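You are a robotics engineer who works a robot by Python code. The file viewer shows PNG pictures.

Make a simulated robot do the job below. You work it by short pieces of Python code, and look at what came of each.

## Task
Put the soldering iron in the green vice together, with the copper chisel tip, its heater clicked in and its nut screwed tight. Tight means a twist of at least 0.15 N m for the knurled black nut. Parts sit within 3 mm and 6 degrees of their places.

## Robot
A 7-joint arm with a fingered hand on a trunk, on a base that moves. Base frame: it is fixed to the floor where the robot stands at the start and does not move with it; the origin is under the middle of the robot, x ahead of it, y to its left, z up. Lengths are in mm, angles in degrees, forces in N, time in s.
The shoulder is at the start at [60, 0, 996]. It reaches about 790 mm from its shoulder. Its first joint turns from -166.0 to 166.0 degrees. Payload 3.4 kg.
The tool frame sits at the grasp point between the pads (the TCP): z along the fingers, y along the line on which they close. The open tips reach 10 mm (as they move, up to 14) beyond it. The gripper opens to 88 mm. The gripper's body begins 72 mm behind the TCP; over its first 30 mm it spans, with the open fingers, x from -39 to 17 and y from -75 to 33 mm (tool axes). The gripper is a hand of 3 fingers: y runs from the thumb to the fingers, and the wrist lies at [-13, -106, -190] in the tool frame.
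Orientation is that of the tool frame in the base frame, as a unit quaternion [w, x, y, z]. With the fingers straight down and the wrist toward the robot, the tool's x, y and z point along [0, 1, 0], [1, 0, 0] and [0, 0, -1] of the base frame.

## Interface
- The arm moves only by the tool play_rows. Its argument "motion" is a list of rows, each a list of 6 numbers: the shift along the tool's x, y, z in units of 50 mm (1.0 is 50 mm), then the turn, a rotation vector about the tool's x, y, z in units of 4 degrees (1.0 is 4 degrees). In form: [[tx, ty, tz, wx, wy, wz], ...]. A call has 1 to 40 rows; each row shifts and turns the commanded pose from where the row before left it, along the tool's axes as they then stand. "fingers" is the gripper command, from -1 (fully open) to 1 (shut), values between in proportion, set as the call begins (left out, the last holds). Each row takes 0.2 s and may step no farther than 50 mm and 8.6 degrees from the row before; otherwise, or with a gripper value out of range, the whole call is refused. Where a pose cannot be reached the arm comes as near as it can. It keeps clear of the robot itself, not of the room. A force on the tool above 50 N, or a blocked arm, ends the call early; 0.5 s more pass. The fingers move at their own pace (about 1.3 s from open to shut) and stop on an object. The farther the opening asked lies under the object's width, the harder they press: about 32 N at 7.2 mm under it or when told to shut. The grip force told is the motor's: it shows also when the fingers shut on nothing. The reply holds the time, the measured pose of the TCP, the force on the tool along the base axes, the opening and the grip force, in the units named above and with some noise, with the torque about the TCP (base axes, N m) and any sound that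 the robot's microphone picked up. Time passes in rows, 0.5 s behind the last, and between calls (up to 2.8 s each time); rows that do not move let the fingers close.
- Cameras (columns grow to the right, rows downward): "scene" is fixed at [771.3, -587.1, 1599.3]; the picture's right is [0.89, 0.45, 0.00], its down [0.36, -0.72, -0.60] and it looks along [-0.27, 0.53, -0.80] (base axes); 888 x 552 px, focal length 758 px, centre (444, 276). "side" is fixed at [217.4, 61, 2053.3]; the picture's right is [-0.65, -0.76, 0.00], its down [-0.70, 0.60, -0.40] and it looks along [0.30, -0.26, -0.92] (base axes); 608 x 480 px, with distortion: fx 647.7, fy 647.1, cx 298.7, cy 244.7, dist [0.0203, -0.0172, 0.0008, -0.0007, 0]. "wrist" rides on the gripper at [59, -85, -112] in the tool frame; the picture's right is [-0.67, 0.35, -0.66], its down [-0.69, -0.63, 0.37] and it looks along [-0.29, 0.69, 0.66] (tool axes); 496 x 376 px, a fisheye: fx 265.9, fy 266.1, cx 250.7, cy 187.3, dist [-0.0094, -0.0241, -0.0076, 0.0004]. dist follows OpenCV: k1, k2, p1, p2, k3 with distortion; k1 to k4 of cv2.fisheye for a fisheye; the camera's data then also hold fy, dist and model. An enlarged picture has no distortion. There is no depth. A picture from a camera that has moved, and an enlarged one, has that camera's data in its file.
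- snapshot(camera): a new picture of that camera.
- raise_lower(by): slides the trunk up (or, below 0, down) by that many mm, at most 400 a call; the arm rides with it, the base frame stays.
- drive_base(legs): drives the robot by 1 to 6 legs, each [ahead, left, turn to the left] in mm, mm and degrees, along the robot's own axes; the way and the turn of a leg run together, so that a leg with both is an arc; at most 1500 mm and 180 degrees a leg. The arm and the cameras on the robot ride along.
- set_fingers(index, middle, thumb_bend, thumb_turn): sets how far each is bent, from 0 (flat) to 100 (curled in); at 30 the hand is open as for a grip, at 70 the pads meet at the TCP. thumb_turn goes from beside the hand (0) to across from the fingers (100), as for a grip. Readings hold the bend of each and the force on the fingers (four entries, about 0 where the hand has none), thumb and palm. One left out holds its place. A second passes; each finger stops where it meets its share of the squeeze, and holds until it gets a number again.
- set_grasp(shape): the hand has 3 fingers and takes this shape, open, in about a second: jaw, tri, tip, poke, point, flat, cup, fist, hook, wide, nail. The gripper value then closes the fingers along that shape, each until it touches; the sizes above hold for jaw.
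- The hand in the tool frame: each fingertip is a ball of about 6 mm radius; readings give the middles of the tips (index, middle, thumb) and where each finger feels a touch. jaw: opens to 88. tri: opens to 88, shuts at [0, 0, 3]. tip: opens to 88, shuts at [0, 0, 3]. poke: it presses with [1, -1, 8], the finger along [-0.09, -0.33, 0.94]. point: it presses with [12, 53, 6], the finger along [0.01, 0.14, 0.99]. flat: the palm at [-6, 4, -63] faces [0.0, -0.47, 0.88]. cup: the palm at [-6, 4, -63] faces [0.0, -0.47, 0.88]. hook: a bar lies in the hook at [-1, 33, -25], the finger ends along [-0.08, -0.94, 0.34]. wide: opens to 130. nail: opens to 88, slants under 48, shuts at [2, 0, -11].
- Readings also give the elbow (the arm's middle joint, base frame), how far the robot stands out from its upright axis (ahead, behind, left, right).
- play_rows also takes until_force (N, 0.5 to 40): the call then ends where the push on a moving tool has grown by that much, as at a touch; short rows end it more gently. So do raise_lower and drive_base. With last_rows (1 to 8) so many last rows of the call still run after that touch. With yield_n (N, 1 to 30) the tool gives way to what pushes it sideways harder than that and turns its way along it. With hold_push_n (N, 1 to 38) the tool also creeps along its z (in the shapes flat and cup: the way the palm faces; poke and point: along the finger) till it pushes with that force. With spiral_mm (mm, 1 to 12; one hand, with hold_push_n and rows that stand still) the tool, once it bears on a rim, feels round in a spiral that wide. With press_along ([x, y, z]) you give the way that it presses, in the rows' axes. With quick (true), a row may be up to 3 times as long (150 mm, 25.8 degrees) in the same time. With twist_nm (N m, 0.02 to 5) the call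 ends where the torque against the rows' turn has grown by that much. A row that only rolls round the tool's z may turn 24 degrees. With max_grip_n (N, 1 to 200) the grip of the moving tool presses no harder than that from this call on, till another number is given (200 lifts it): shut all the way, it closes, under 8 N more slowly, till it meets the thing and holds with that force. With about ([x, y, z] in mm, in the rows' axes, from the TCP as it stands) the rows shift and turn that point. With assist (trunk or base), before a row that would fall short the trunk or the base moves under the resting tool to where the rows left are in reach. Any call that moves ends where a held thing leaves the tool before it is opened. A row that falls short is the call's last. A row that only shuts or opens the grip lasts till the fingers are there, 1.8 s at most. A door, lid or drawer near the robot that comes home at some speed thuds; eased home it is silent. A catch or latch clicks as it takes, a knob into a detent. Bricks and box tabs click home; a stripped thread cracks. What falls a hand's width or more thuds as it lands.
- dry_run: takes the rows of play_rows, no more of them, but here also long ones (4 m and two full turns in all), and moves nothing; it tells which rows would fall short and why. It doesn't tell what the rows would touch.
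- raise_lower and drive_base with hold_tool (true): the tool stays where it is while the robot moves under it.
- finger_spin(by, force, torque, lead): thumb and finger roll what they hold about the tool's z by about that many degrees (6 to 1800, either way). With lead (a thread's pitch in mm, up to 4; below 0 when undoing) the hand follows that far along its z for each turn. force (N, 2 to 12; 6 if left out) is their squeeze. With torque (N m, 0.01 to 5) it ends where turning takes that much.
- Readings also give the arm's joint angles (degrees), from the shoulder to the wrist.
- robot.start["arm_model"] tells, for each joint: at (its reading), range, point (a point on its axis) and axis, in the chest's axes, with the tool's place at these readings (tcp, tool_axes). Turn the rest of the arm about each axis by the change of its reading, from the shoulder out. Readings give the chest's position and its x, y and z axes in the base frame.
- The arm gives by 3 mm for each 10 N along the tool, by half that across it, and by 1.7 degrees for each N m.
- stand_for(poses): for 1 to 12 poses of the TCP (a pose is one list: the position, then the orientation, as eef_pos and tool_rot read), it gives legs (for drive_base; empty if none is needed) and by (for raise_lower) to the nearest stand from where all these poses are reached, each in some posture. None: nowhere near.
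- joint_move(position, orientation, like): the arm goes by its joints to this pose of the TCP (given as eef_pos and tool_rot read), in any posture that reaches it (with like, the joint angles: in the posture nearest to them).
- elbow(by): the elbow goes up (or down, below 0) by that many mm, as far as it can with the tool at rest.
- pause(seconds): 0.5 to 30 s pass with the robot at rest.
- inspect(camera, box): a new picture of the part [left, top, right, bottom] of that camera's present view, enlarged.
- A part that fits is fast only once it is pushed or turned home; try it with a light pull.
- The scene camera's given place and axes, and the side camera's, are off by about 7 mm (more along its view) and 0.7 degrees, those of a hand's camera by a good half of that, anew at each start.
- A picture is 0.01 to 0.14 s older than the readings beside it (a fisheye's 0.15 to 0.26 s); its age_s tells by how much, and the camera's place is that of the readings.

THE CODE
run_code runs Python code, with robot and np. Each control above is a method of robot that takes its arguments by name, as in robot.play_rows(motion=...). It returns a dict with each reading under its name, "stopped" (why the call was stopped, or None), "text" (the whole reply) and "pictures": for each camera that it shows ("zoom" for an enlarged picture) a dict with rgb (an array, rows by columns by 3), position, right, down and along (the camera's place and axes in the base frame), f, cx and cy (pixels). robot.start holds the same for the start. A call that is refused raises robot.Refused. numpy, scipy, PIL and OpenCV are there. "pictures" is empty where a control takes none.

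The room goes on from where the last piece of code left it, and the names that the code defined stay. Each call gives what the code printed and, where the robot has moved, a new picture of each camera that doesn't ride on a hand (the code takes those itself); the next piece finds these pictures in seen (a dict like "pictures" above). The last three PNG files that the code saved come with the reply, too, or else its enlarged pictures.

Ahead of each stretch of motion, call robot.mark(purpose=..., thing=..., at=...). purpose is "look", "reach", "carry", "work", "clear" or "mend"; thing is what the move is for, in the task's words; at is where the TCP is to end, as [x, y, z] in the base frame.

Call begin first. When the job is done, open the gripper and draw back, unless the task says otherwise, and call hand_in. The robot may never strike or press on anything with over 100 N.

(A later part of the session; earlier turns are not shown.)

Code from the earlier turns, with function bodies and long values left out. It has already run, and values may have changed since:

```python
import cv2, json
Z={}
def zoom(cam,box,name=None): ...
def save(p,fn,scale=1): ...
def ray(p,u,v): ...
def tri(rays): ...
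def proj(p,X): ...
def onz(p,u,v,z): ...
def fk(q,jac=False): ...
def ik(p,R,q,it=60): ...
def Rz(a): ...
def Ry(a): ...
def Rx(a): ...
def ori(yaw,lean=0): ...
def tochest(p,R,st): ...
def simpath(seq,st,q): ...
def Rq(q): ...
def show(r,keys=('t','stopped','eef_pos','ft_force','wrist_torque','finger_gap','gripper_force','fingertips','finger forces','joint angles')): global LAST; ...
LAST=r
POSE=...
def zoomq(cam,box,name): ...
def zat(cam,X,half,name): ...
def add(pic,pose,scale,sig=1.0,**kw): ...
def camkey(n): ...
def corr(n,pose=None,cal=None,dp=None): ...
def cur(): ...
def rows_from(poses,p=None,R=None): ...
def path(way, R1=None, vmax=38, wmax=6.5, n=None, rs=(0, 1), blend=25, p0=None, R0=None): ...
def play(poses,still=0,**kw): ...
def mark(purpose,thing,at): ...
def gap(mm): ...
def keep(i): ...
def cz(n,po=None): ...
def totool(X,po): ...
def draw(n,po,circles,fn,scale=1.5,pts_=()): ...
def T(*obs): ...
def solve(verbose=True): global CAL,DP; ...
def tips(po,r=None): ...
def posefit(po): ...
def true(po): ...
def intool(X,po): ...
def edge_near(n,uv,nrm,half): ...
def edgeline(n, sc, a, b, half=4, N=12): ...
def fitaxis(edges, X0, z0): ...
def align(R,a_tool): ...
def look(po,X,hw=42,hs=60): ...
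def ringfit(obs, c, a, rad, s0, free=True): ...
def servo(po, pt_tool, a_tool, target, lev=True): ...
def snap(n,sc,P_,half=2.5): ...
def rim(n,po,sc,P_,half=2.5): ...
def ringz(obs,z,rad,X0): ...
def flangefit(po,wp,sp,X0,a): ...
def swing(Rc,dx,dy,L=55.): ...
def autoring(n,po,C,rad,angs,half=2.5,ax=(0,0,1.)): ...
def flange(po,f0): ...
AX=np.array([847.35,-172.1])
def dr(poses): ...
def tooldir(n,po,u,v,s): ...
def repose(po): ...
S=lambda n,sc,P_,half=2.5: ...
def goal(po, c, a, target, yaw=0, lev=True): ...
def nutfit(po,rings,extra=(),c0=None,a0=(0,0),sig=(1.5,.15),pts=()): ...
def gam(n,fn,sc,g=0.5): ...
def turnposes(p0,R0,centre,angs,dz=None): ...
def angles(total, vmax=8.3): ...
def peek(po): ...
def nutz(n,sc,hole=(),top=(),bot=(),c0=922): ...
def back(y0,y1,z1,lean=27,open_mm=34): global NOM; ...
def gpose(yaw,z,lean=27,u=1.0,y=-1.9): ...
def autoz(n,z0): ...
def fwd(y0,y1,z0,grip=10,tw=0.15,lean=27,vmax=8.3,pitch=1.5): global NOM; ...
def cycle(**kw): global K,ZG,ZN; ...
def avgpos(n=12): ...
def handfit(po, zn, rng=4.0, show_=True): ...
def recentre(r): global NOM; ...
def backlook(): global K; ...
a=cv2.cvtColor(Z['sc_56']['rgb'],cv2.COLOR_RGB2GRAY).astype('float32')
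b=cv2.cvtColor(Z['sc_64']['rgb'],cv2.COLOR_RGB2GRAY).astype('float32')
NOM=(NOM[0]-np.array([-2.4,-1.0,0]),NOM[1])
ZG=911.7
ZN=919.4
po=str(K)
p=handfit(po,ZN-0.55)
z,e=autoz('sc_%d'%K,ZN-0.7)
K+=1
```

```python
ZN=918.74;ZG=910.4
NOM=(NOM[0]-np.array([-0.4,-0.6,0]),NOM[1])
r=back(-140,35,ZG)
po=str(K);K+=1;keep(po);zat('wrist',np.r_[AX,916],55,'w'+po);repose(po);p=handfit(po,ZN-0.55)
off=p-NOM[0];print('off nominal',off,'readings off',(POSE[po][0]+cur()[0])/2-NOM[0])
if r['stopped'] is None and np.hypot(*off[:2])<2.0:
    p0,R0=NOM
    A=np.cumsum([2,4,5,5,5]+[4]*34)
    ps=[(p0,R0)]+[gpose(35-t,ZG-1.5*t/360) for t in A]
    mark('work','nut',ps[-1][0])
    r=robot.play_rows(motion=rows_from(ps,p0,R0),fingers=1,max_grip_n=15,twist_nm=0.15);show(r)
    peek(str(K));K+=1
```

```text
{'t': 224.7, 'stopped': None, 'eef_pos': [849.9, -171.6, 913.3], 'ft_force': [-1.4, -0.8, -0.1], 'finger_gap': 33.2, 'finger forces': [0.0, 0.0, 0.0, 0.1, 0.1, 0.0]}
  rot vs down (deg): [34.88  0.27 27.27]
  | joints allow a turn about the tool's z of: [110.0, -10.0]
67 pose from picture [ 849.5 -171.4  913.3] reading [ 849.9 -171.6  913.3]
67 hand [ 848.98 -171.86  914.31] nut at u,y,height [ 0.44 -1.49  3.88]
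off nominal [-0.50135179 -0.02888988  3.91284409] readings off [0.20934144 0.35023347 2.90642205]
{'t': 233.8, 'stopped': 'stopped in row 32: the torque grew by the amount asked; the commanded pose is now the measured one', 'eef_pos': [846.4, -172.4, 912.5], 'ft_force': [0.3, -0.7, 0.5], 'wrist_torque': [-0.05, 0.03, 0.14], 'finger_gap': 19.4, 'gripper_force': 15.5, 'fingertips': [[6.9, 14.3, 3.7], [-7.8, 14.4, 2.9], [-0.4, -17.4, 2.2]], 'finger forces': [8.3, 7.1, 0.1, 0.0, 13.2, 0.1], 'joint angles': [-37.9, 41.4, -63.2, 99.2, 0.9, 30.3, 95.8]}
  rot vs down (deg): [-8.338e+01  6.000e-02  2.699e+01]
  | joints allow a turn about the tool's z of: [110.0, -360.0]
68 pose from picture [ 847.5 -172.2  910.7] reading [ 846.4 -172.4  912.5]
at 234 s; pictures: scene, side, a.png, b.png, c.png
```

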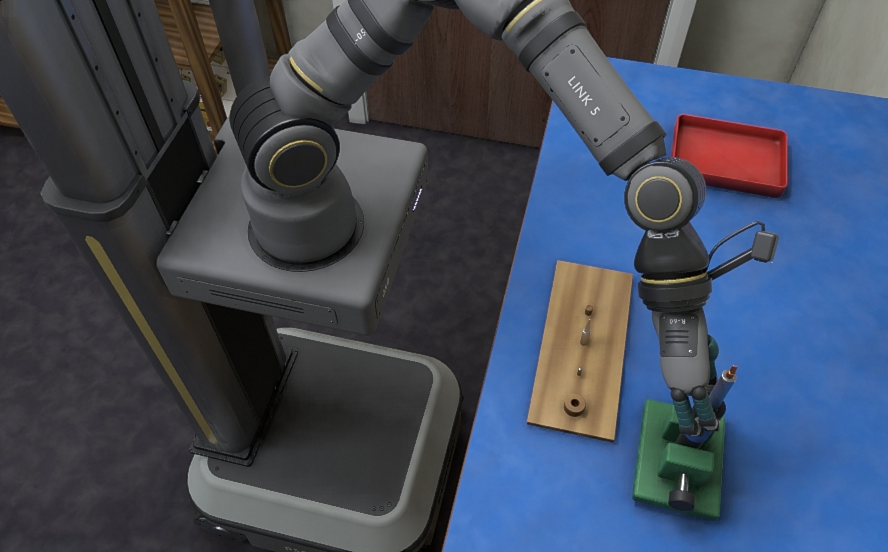

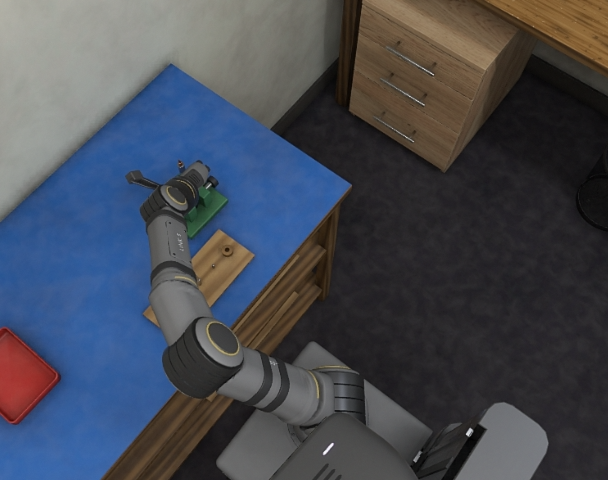

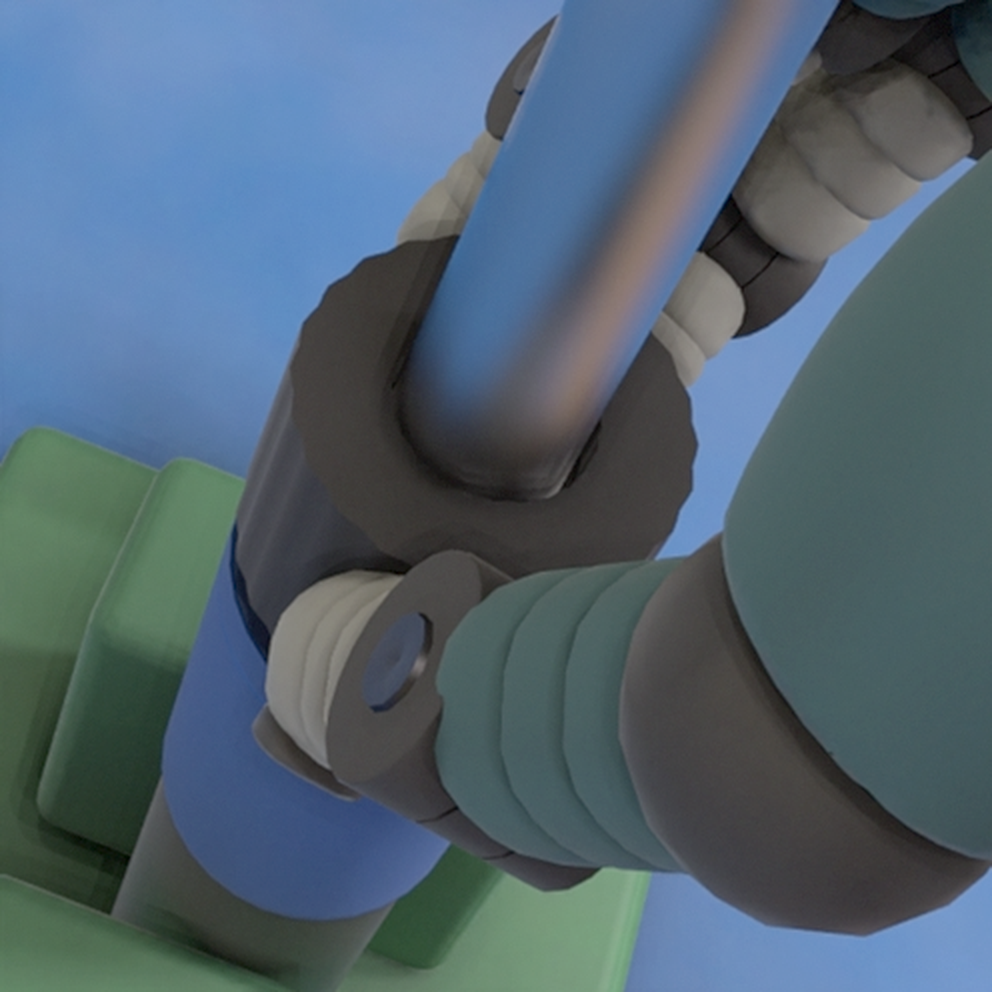

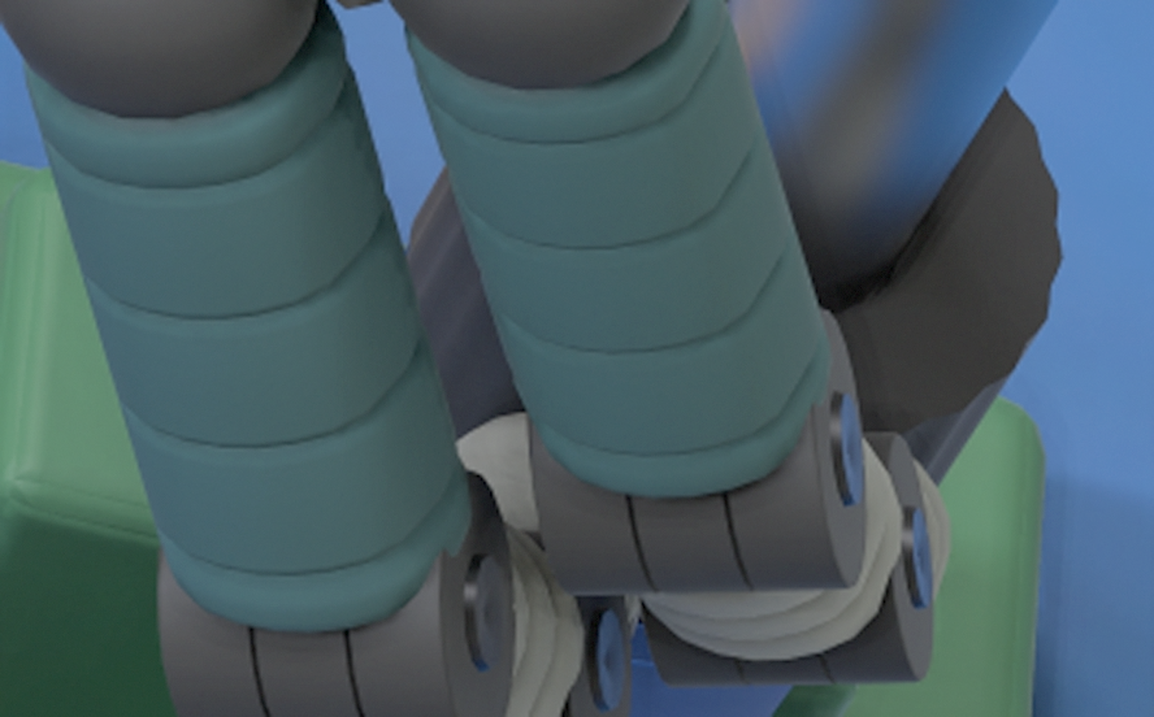

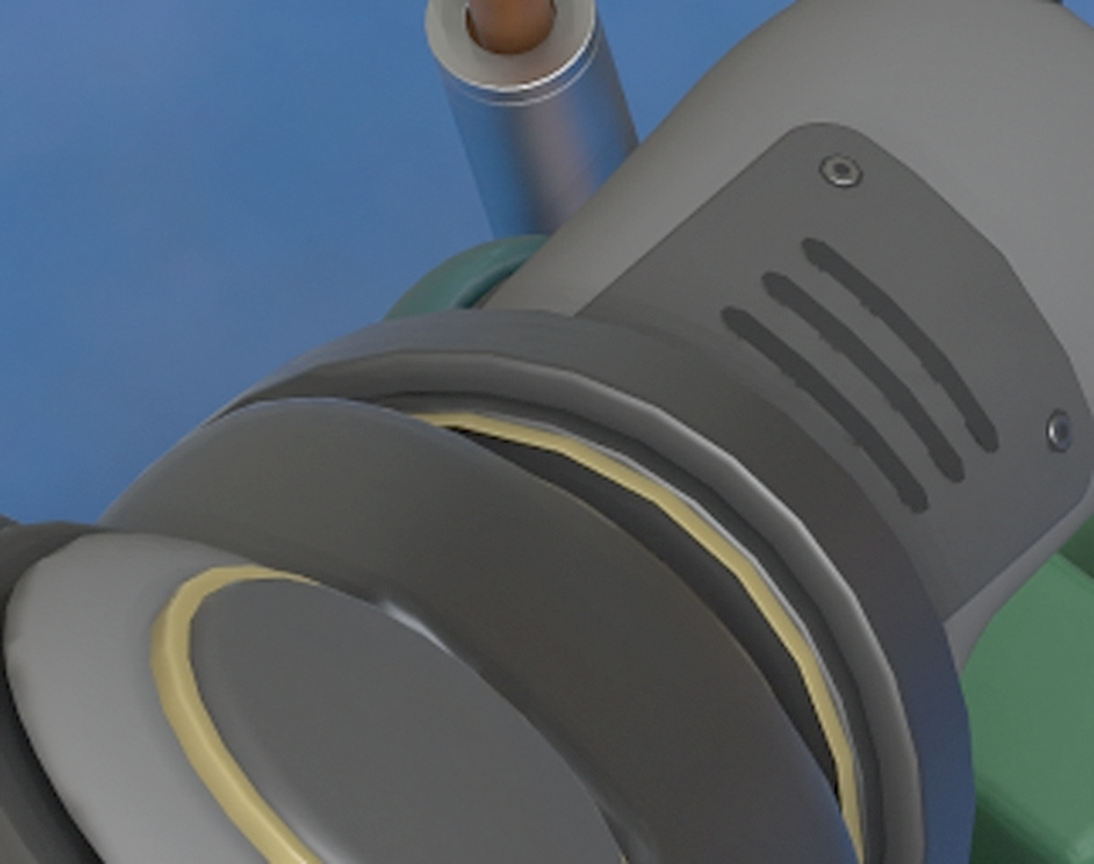

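```python
y0=-83.4;p0,R0=gpose(y0,909.9)
A=np.cumsum([1.5]+[2.5]*21)
ps=[gpose(y0-t,909.9-1.5*t/360) for t in A]
pc,Rc=cur();mark('work','nut',pc+(ps[-1][0]-p0))
r=robot.play_rows(motion=rows_from(ps,p0,R0),fingers=1,max_grip_n=20,twist_nm=0.11);show(r)
peek(str(K));K+=1
```

```text
{'t': 237.0, 'stopped': 'stopped in row 8: the torque grew by the amount asked; the commanded pose is now the measured one', 'eef_pos': [847.0, -171.9, 912.5], 'ft_force': [1.0, 0.2, 1.0], 'wrist_torque': [-0.03, 0.0, 0.15], 'finger_gap': 19.4, 'gripper_force': 20.0, 'fingertips': [[6.9, 14.3, 3.7], [-7.9, 15.7, 3.2], [-1.8, -16.2, 2.1]], 'finger forces': [11.8, 10.0, 0.0, 0.0, 18.7, 0.0], 'joint angles': [-38.0, 50.1, -65.8, 90.0, 4.2, 45.1, 108.2]}
  rot vs down (deg): [-9.837e+01  1.000e-02  2.701e+01]
  | joints allow a turn about the tool's z of: [100.0, -360.0]
69 pose from picture [ 846.2 -171.8  913.2] reading [ 847.  -171.9  912.5]
at 237 s; pictures: scene, side, a.png, b.png, c.png
```

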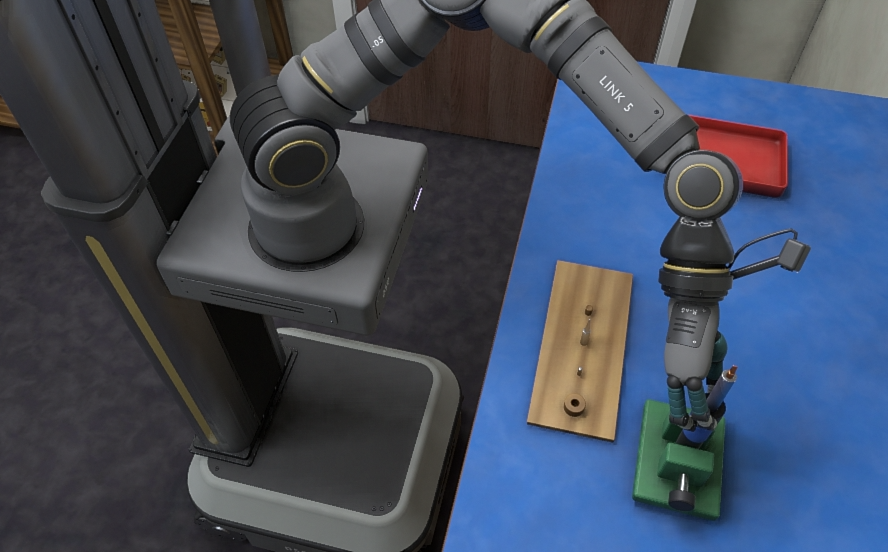

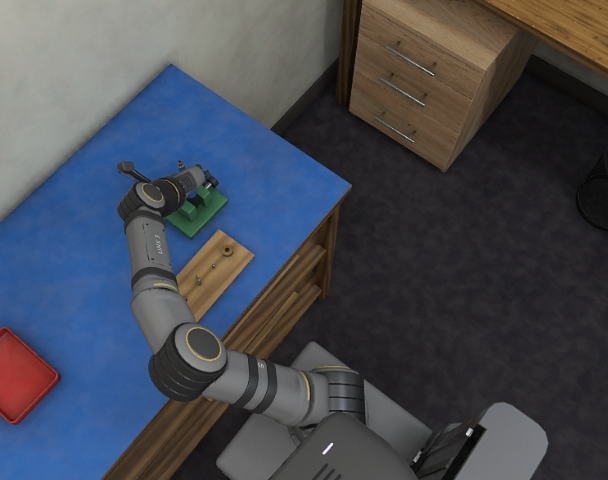

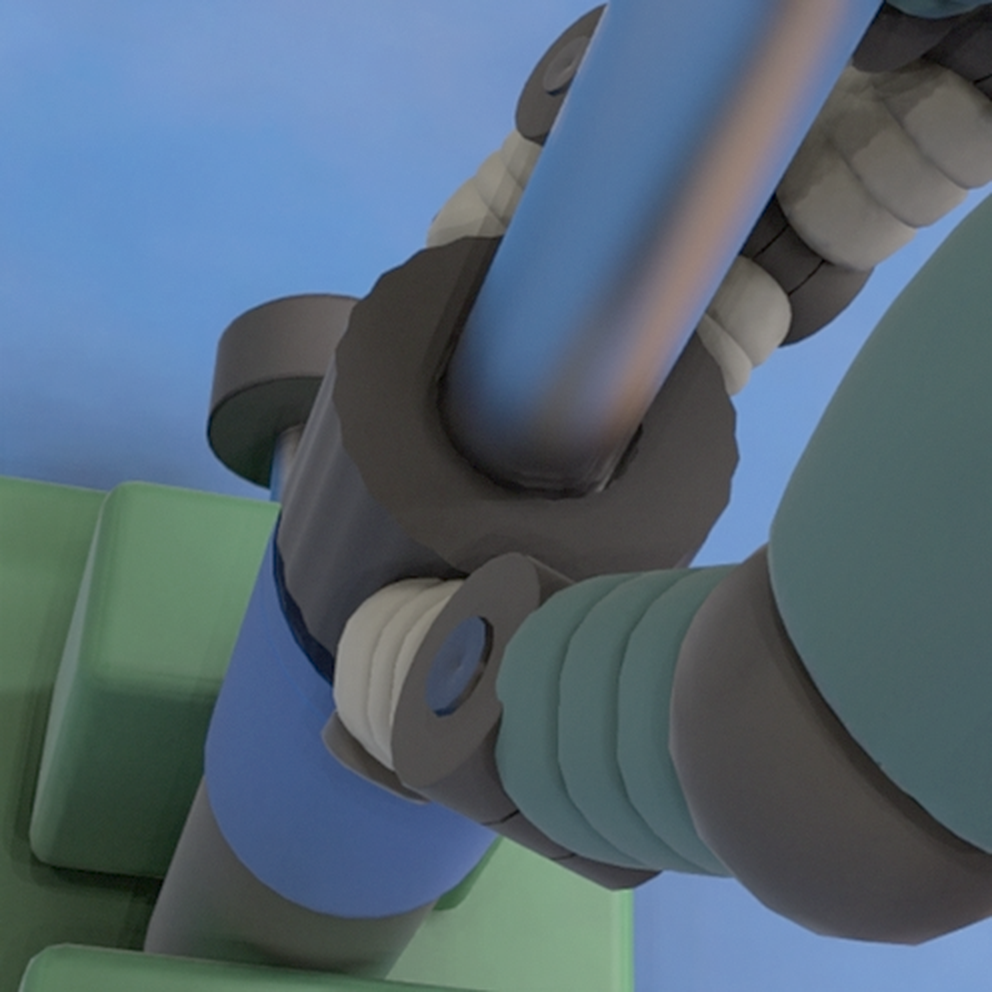

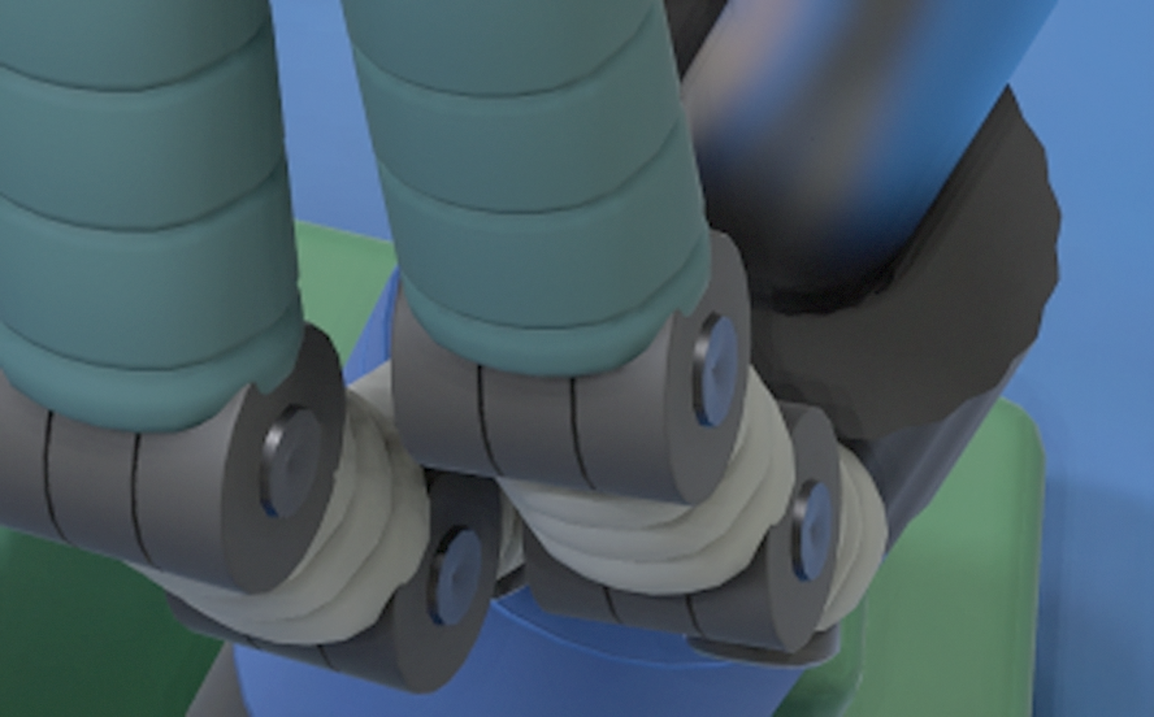

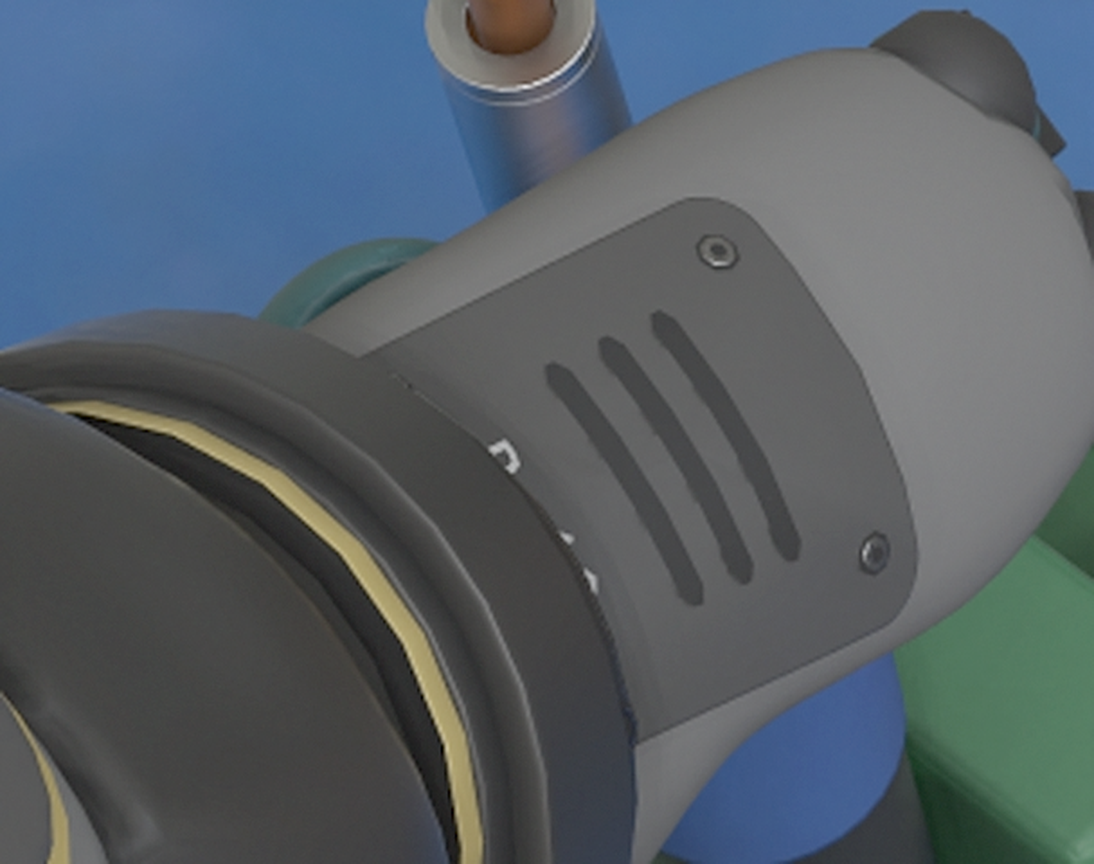

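```python
r=robot.pause(seconds=0.5);show(r);print(r['text'][:500])
```

```text
{'t': 237.5, 'stopped': None, 'eef_pos': [846.6, -171.8, 912.4], 'ft_force': [0.2, -1.3, 0.6], 'wrist_torque': [-0.02, 0.03, 0.13], 'finger_gap': 18.5, 'gripper_force': 20.0, 'fingertips': [[7.7, 13.7, 3.0], [-8.5, 15.9, 3.1], [-0.7, -17.1, 2.5]], 'finger forces': [11.1, 8.9, 0.0, 0.0, 17.6, 0.1], 'joint angles': [-38.1, 50.0, -65.8, 90.2, 4.1, 44.9, 108.1]}
  rot vs down (deg): [-98.18  -0.16  27.03]
  | mean force: [1.09, -0.4, 1.17]
t: 237.5
eef_pos: [846.6, -171.8, 912.4]
tool_rot: [0.018, 0.97, -0.069, 0.233]
ft_force: [0.2, -1.3, 0.6]
mean force: [1.09, -0.4, 1.17]
wrist_torque: [-0.02, 0.03, 0.13]
finger_gap: 18.5
gripper_force: 20.0
shape: tri
bend: [62.0, 62.0, 60.0, 100.0]
finger forces: [11.1, 8.9, 0.0, 0.0, 17.6, 0.1]
fingertips: [[7.7, 13.7, 3.0], [-8.5, 15.9, 3.1], [-0.7, -17.1, 2.5]]
touch: [[6.8, 11.6, 2.8], [-6.9, 13.7, 4.0], [-0.7, -14.0, 2.2]]
joint angles: [-38.1, 50.0, -65.8, 90.2, 4.1, 44.9, 108.1]
elbow:
at 238 s; pictures: scene, side
```

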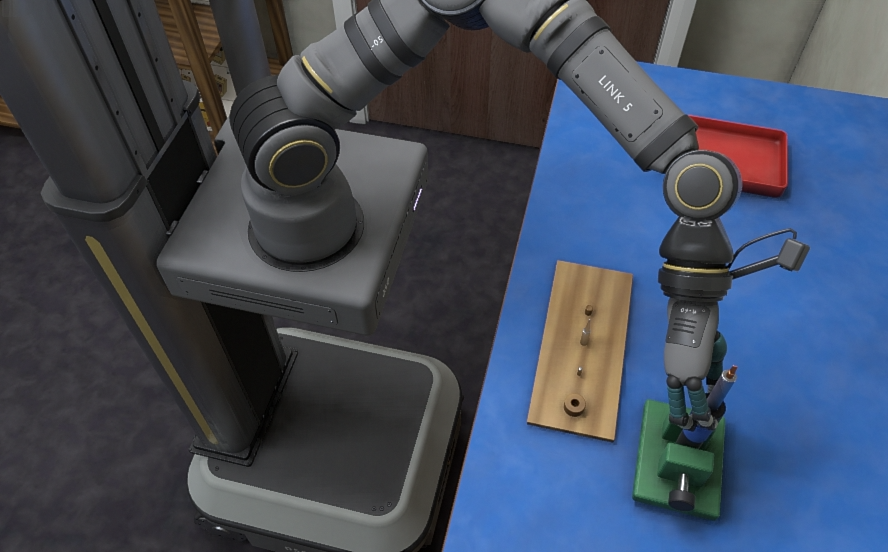

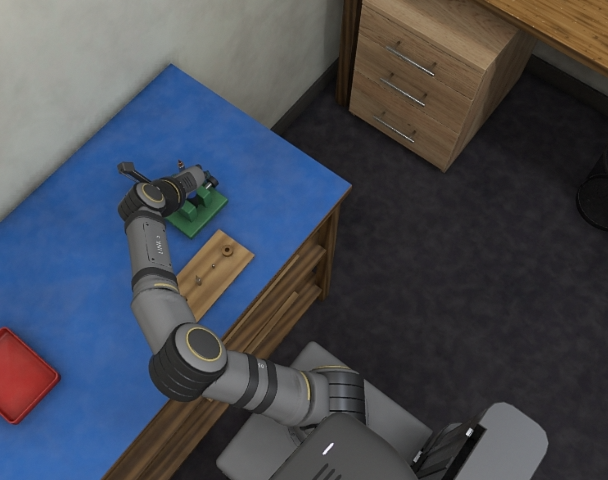

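```python
y0=-98.3;p0,R0=gpose(y0,909.9)
A=np.cumsum([1.5]+[2.5]*7+[1.5])
ps=[gpose(y0-t,909.9) for t in A]
pc,Rc=cur();mark('work','nut',pc+(ps[-1][0]-p0))
r=robot.play_rows(motion=rows_from(ps,p0,R0),fingers=1,max_grip_n=27,twist_nm=0.17);show(r)
peek(str(K));K+=1
```

```text
{'t': 240.8, 'stopped': 'stopped in row 8: the torque grew by the amount asked; the commanded pose is now the measured one', 'eef_pos': [847.5, -172.0, 912.5], 'ft_force': [0.3, -2.0, -0.2], 'wrist_torque': [0.04, 0.09, 0.25], 'finger_gap': 18.1, 'gripper_force': 26.3, 'fingertips': [[7.0, 14.2, 3.4], [-8.5, 15.9, 3.1], [-2.9, -17.1, 2.4]], 'finger forces': [16.5, 13.6, 0.0, 0.1, 24.7, 0.0], 'joint angles': [-33.6, 57.5, -66.0, 77.7, 7.1, 61.5, 118.8]}
  rot vs down (deg): [-113.17   -0.17   26.83]
  | joints allow a turn about the tool's z of: [80.0, -360.0]
70 pose from picture [ 847.7 -171.6  912.3] reading [ 847.5 -172.   912.5]
at 241 s; pictures: scene, side, a.png, b.png, c.png
```

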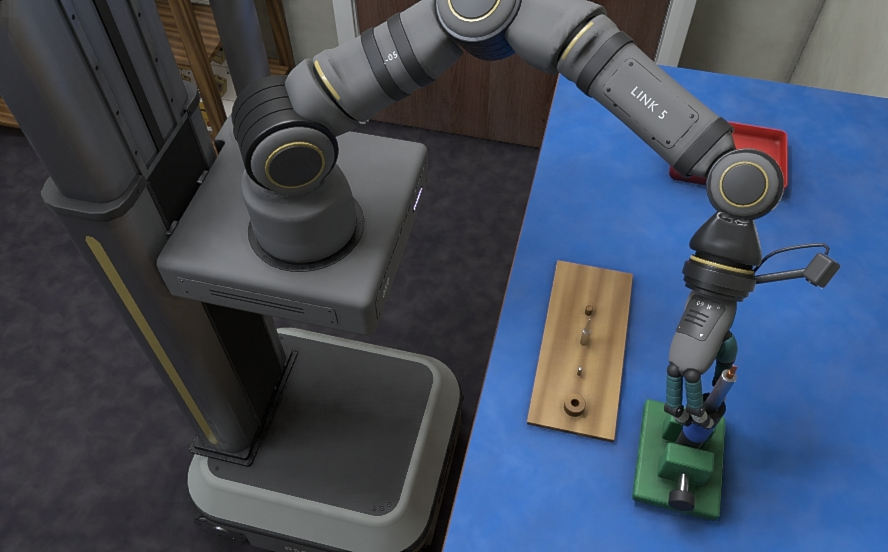

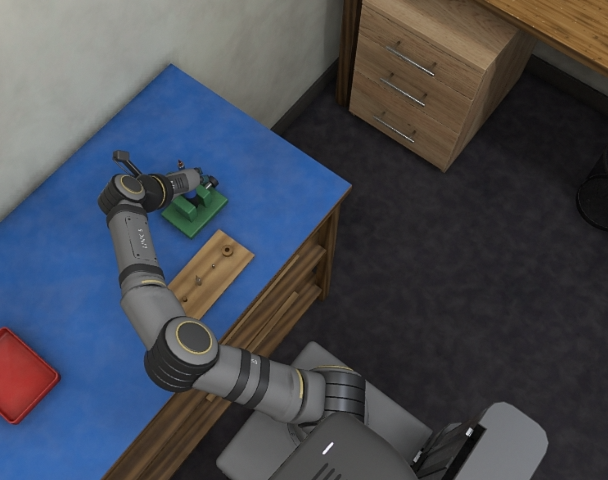

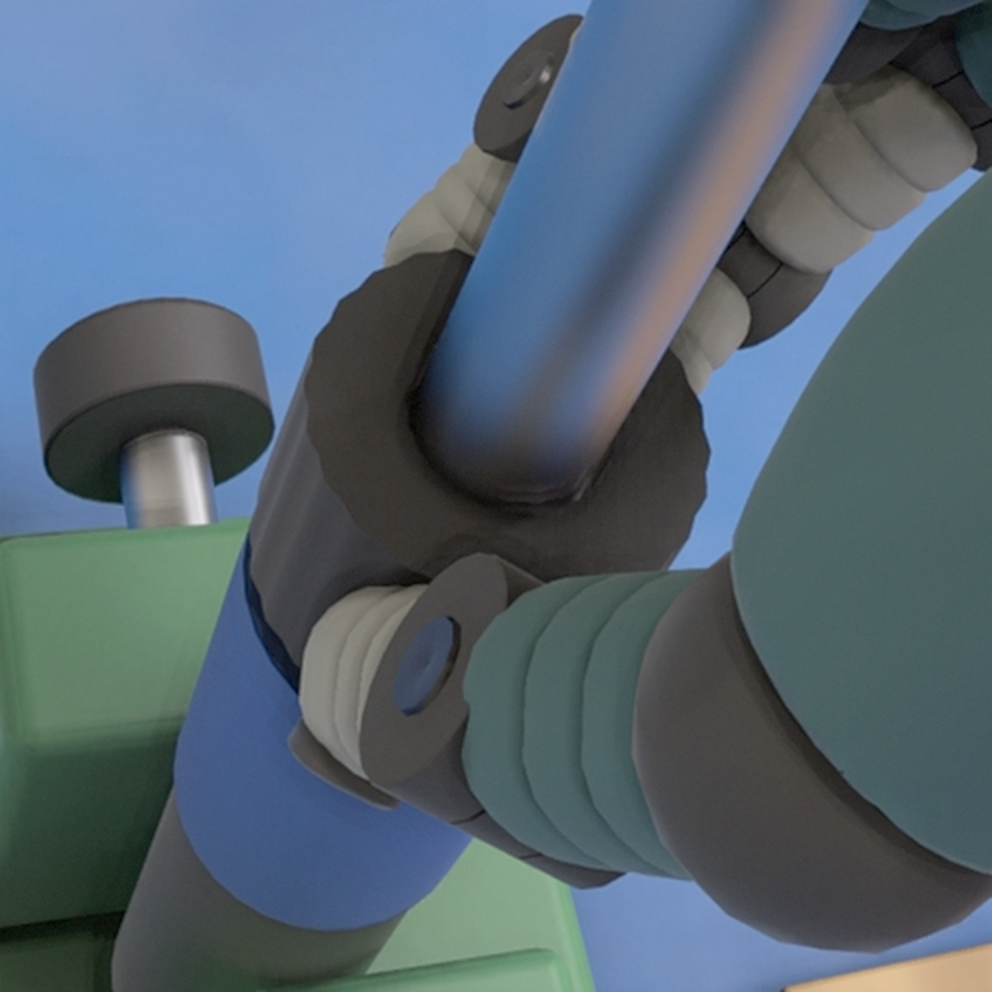

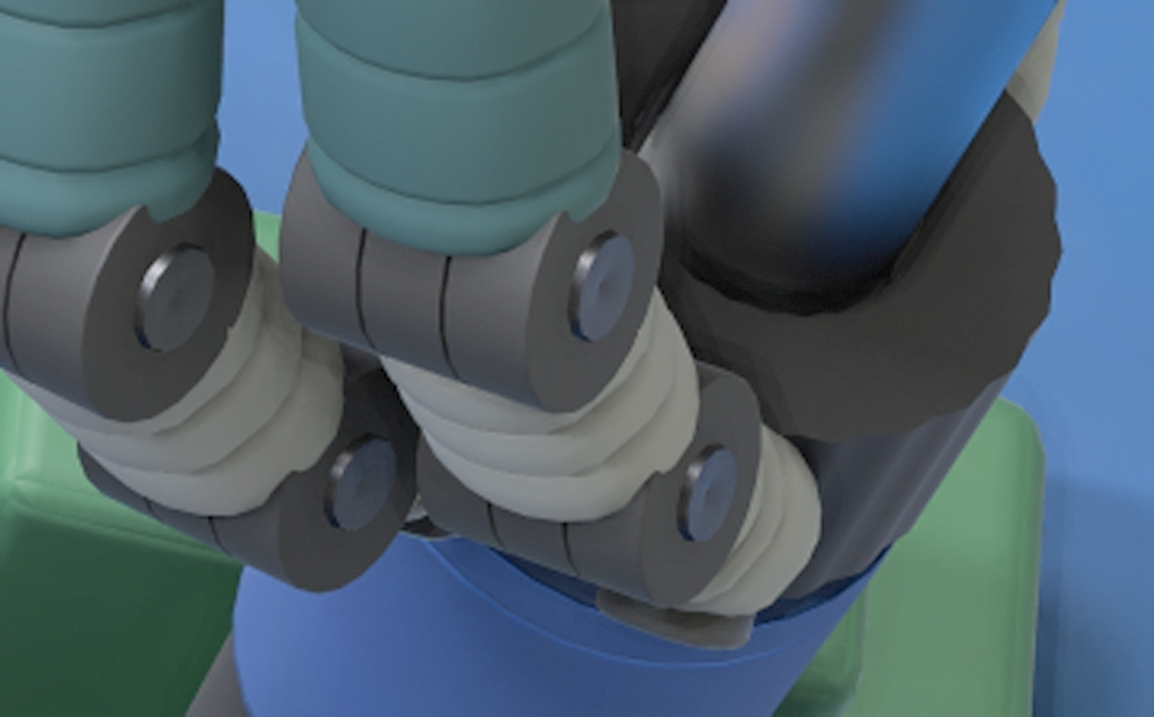

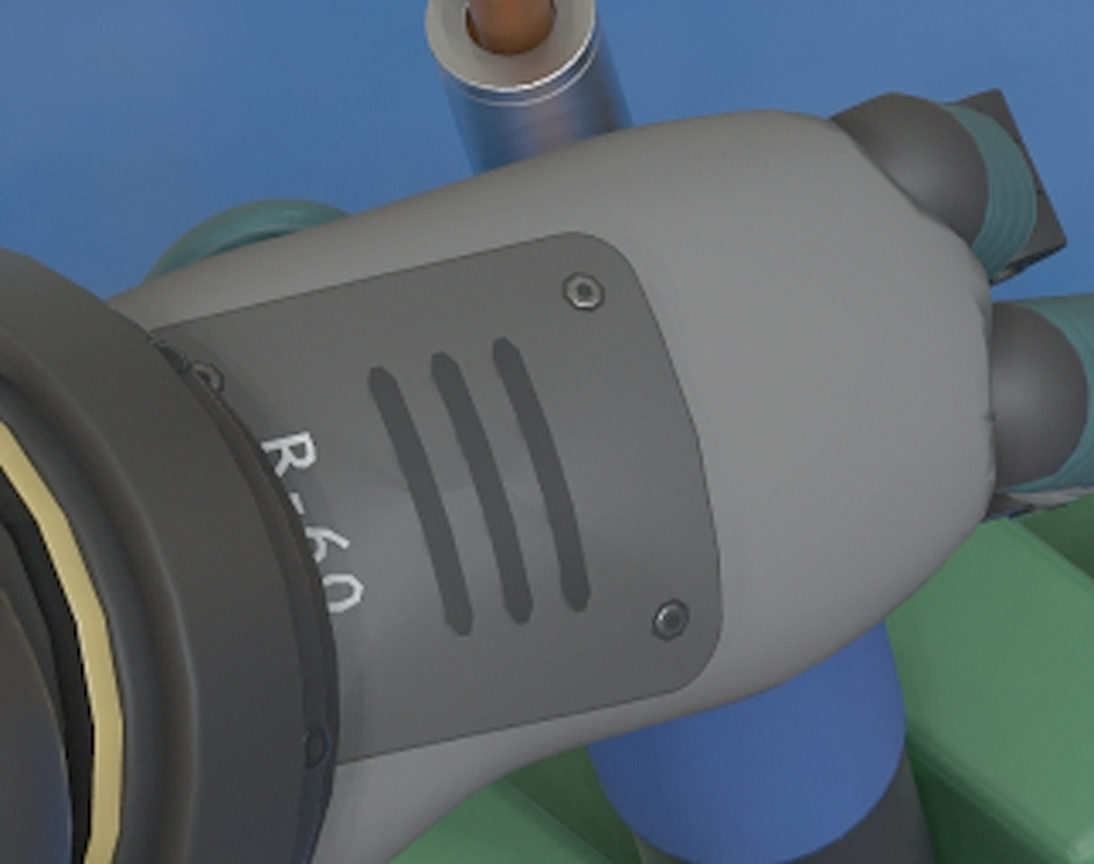

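```python
pc,Rc=cur()
end=pc-Rc[:,2]*150+np.array([-15,10,0])
poses=[(pc+[0,0,0.1],Rc),(pc+[0,0,0.2],Rc),(pc+[0,0,0.4],Rc)]+path([pc-Rc[:,2]*80,end],Rc,vmax=26)
d=robot.dry_run(motion=rows_from(poses));print(d['text'][:200],end)
if d['text'].startswith('every row'):
    mark('clear','nut',end)
    r=play(poses,fingers=-1)
    zat('scene',np.r_[AX,945],70,'sc_end');gam('sc_end','b.png',1.3,.8)
    zat('side',np.r_[AX,940],36,'si_end');gam('si_end','c.png',1.6,.8)
    zat('scene',np.array([700,-75,800.]),130,'sc_board');gam('sc_board','a.png',1.2,.9)
```

```text
every row is in reach
fingertips at the last pose, as now bent (base frame): [[770.0, -151.0, 1046.0], [758.0, -146.0, 1039.0], [775.0, -119.0, 1043.0]] [ 770.41285984 -134.99910906 1046.35118197]
{'t': 246.2, 'stopped': None, 'eef_pos': [768.3, -134.5, 1045.9], 'ft_force': [0.3, -0.2, 0.0], 'wrist_torque': [-0.02, -0.02, 0.0], 'finger_gap': 85.6, 'gripper_force': 0.1, 'fingertips': [[7.2, 48.7, 1.8], [-7.8, 49.6, 2.7], [0.0, -50.2, 0.7]], 'finger forces': [0.0, 0.0, 0.0, 0.1, 0.0, 0.0], 'joint angles': [-56.4, 40.0, -82.7, 86.1, -3.5, 74.7, 116.5]}
  rot vs down (deg): [-1.1362e+02 -4.0000e-02  2.6940e+01]
  | joints allow a turn about the tool's z of: [80.0, -100.0]
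at 246 s; pictures: scene, side, b.png, c.png, a.png
```

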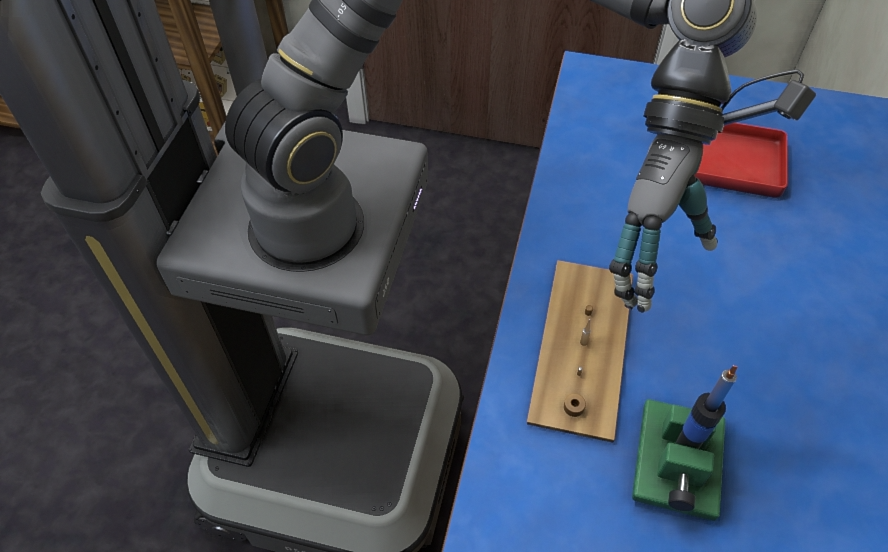

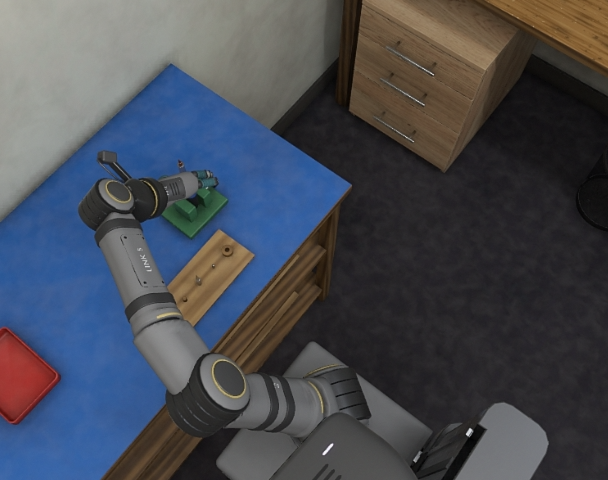

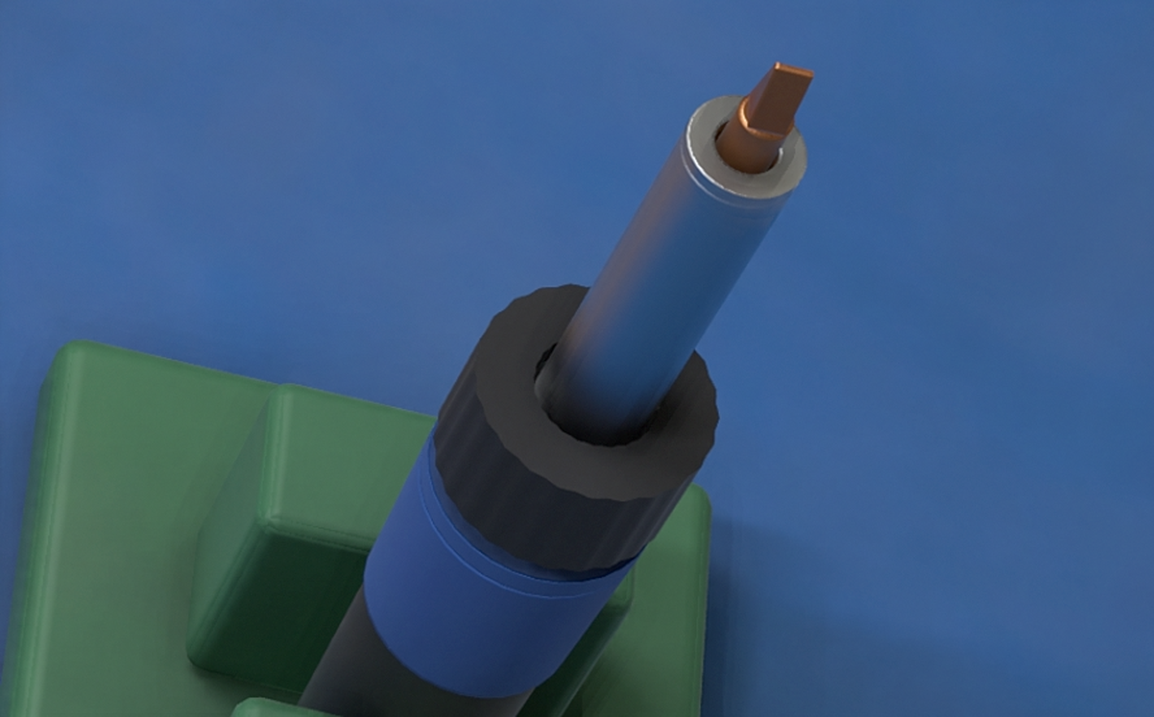

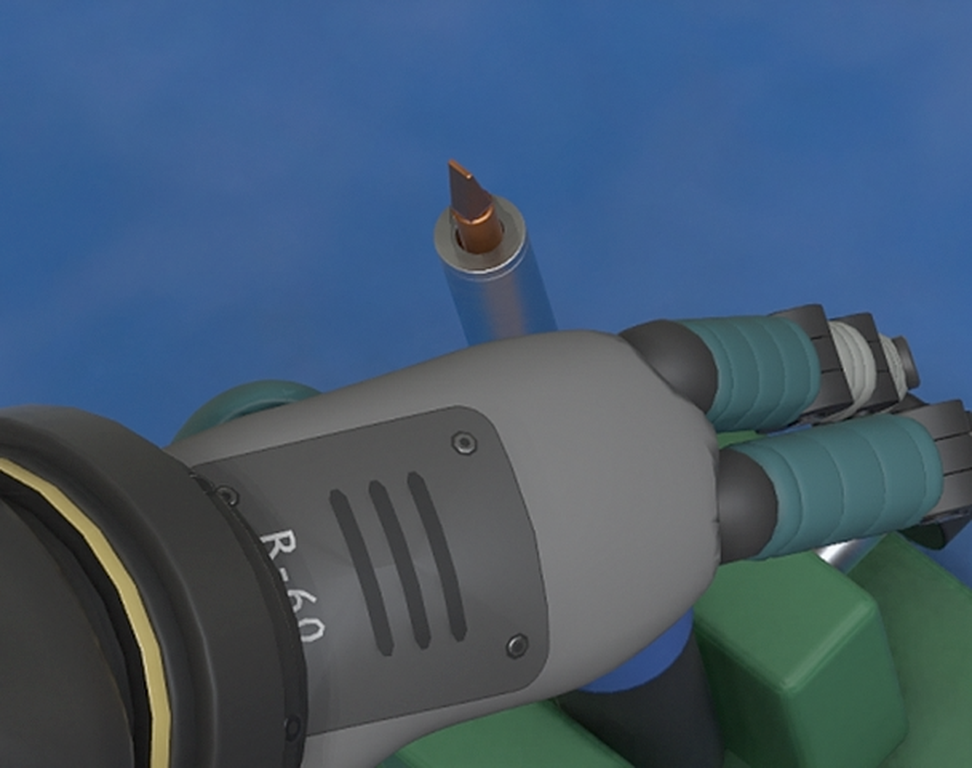

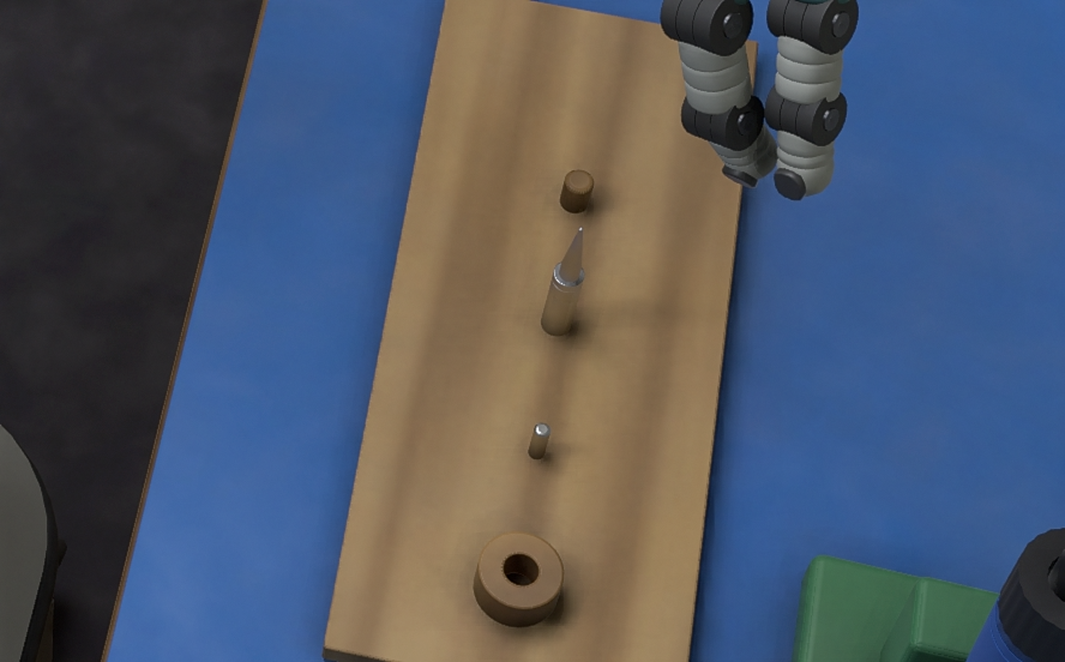

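```python
zat('scene',np.r_[AX,918],30,'sc_fin');gam('sc_fin','b.png',1.3,.65)
print(autoz('sc_fin',918.2))
def knurl(n):
    A=np.arange(-40,35,.5);ob=autoring(n,None,np.r_[AX,918.15],13.95,A,half=9)
    r=np.array([np.linalg.norm(onz(cz(n),u,v,918.15)[:2]-AX) for _,_,_,u,v in ob]);r-=np.polyval(np.polyfit(A,r,2),A)
    return np.degrees(np.angle((r*np.exp(1j*np.radians(A)*24)).sum()))/24
print('knurl phase (deg, period 15):',{n:round(knurl(n),1) for n in('sc_68','sc_69','sc_70','sc_fin')})
print('chisel top',T(('sc_end',None,1.3,794,69),('si_end',None,1.6,460,169)))
```

```text
(918.36, 0.08)
knurl phase (deg, period 15): {'sc_68': np.float64(-6.8), 'sc_69': np.float64(5.0), 'sc_70': np.float64(-4.7), 'sc_fin': np.float64(-3.5)}
[ 847.4 -171.8  994.9] [0.08 0.08]
chisel top [ 847.41397047 -171.75877692  994.85051322]
at 246 s; pictures: b.png
```

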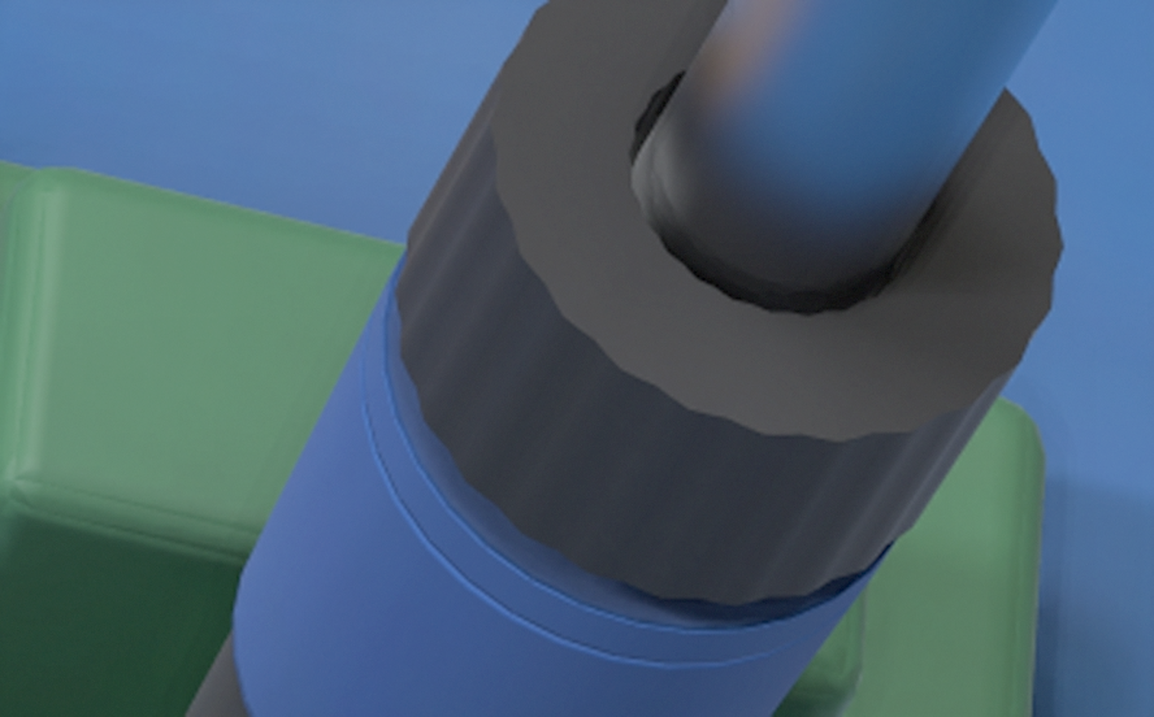

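Request:
hand_in()

```text
Handed in.
```

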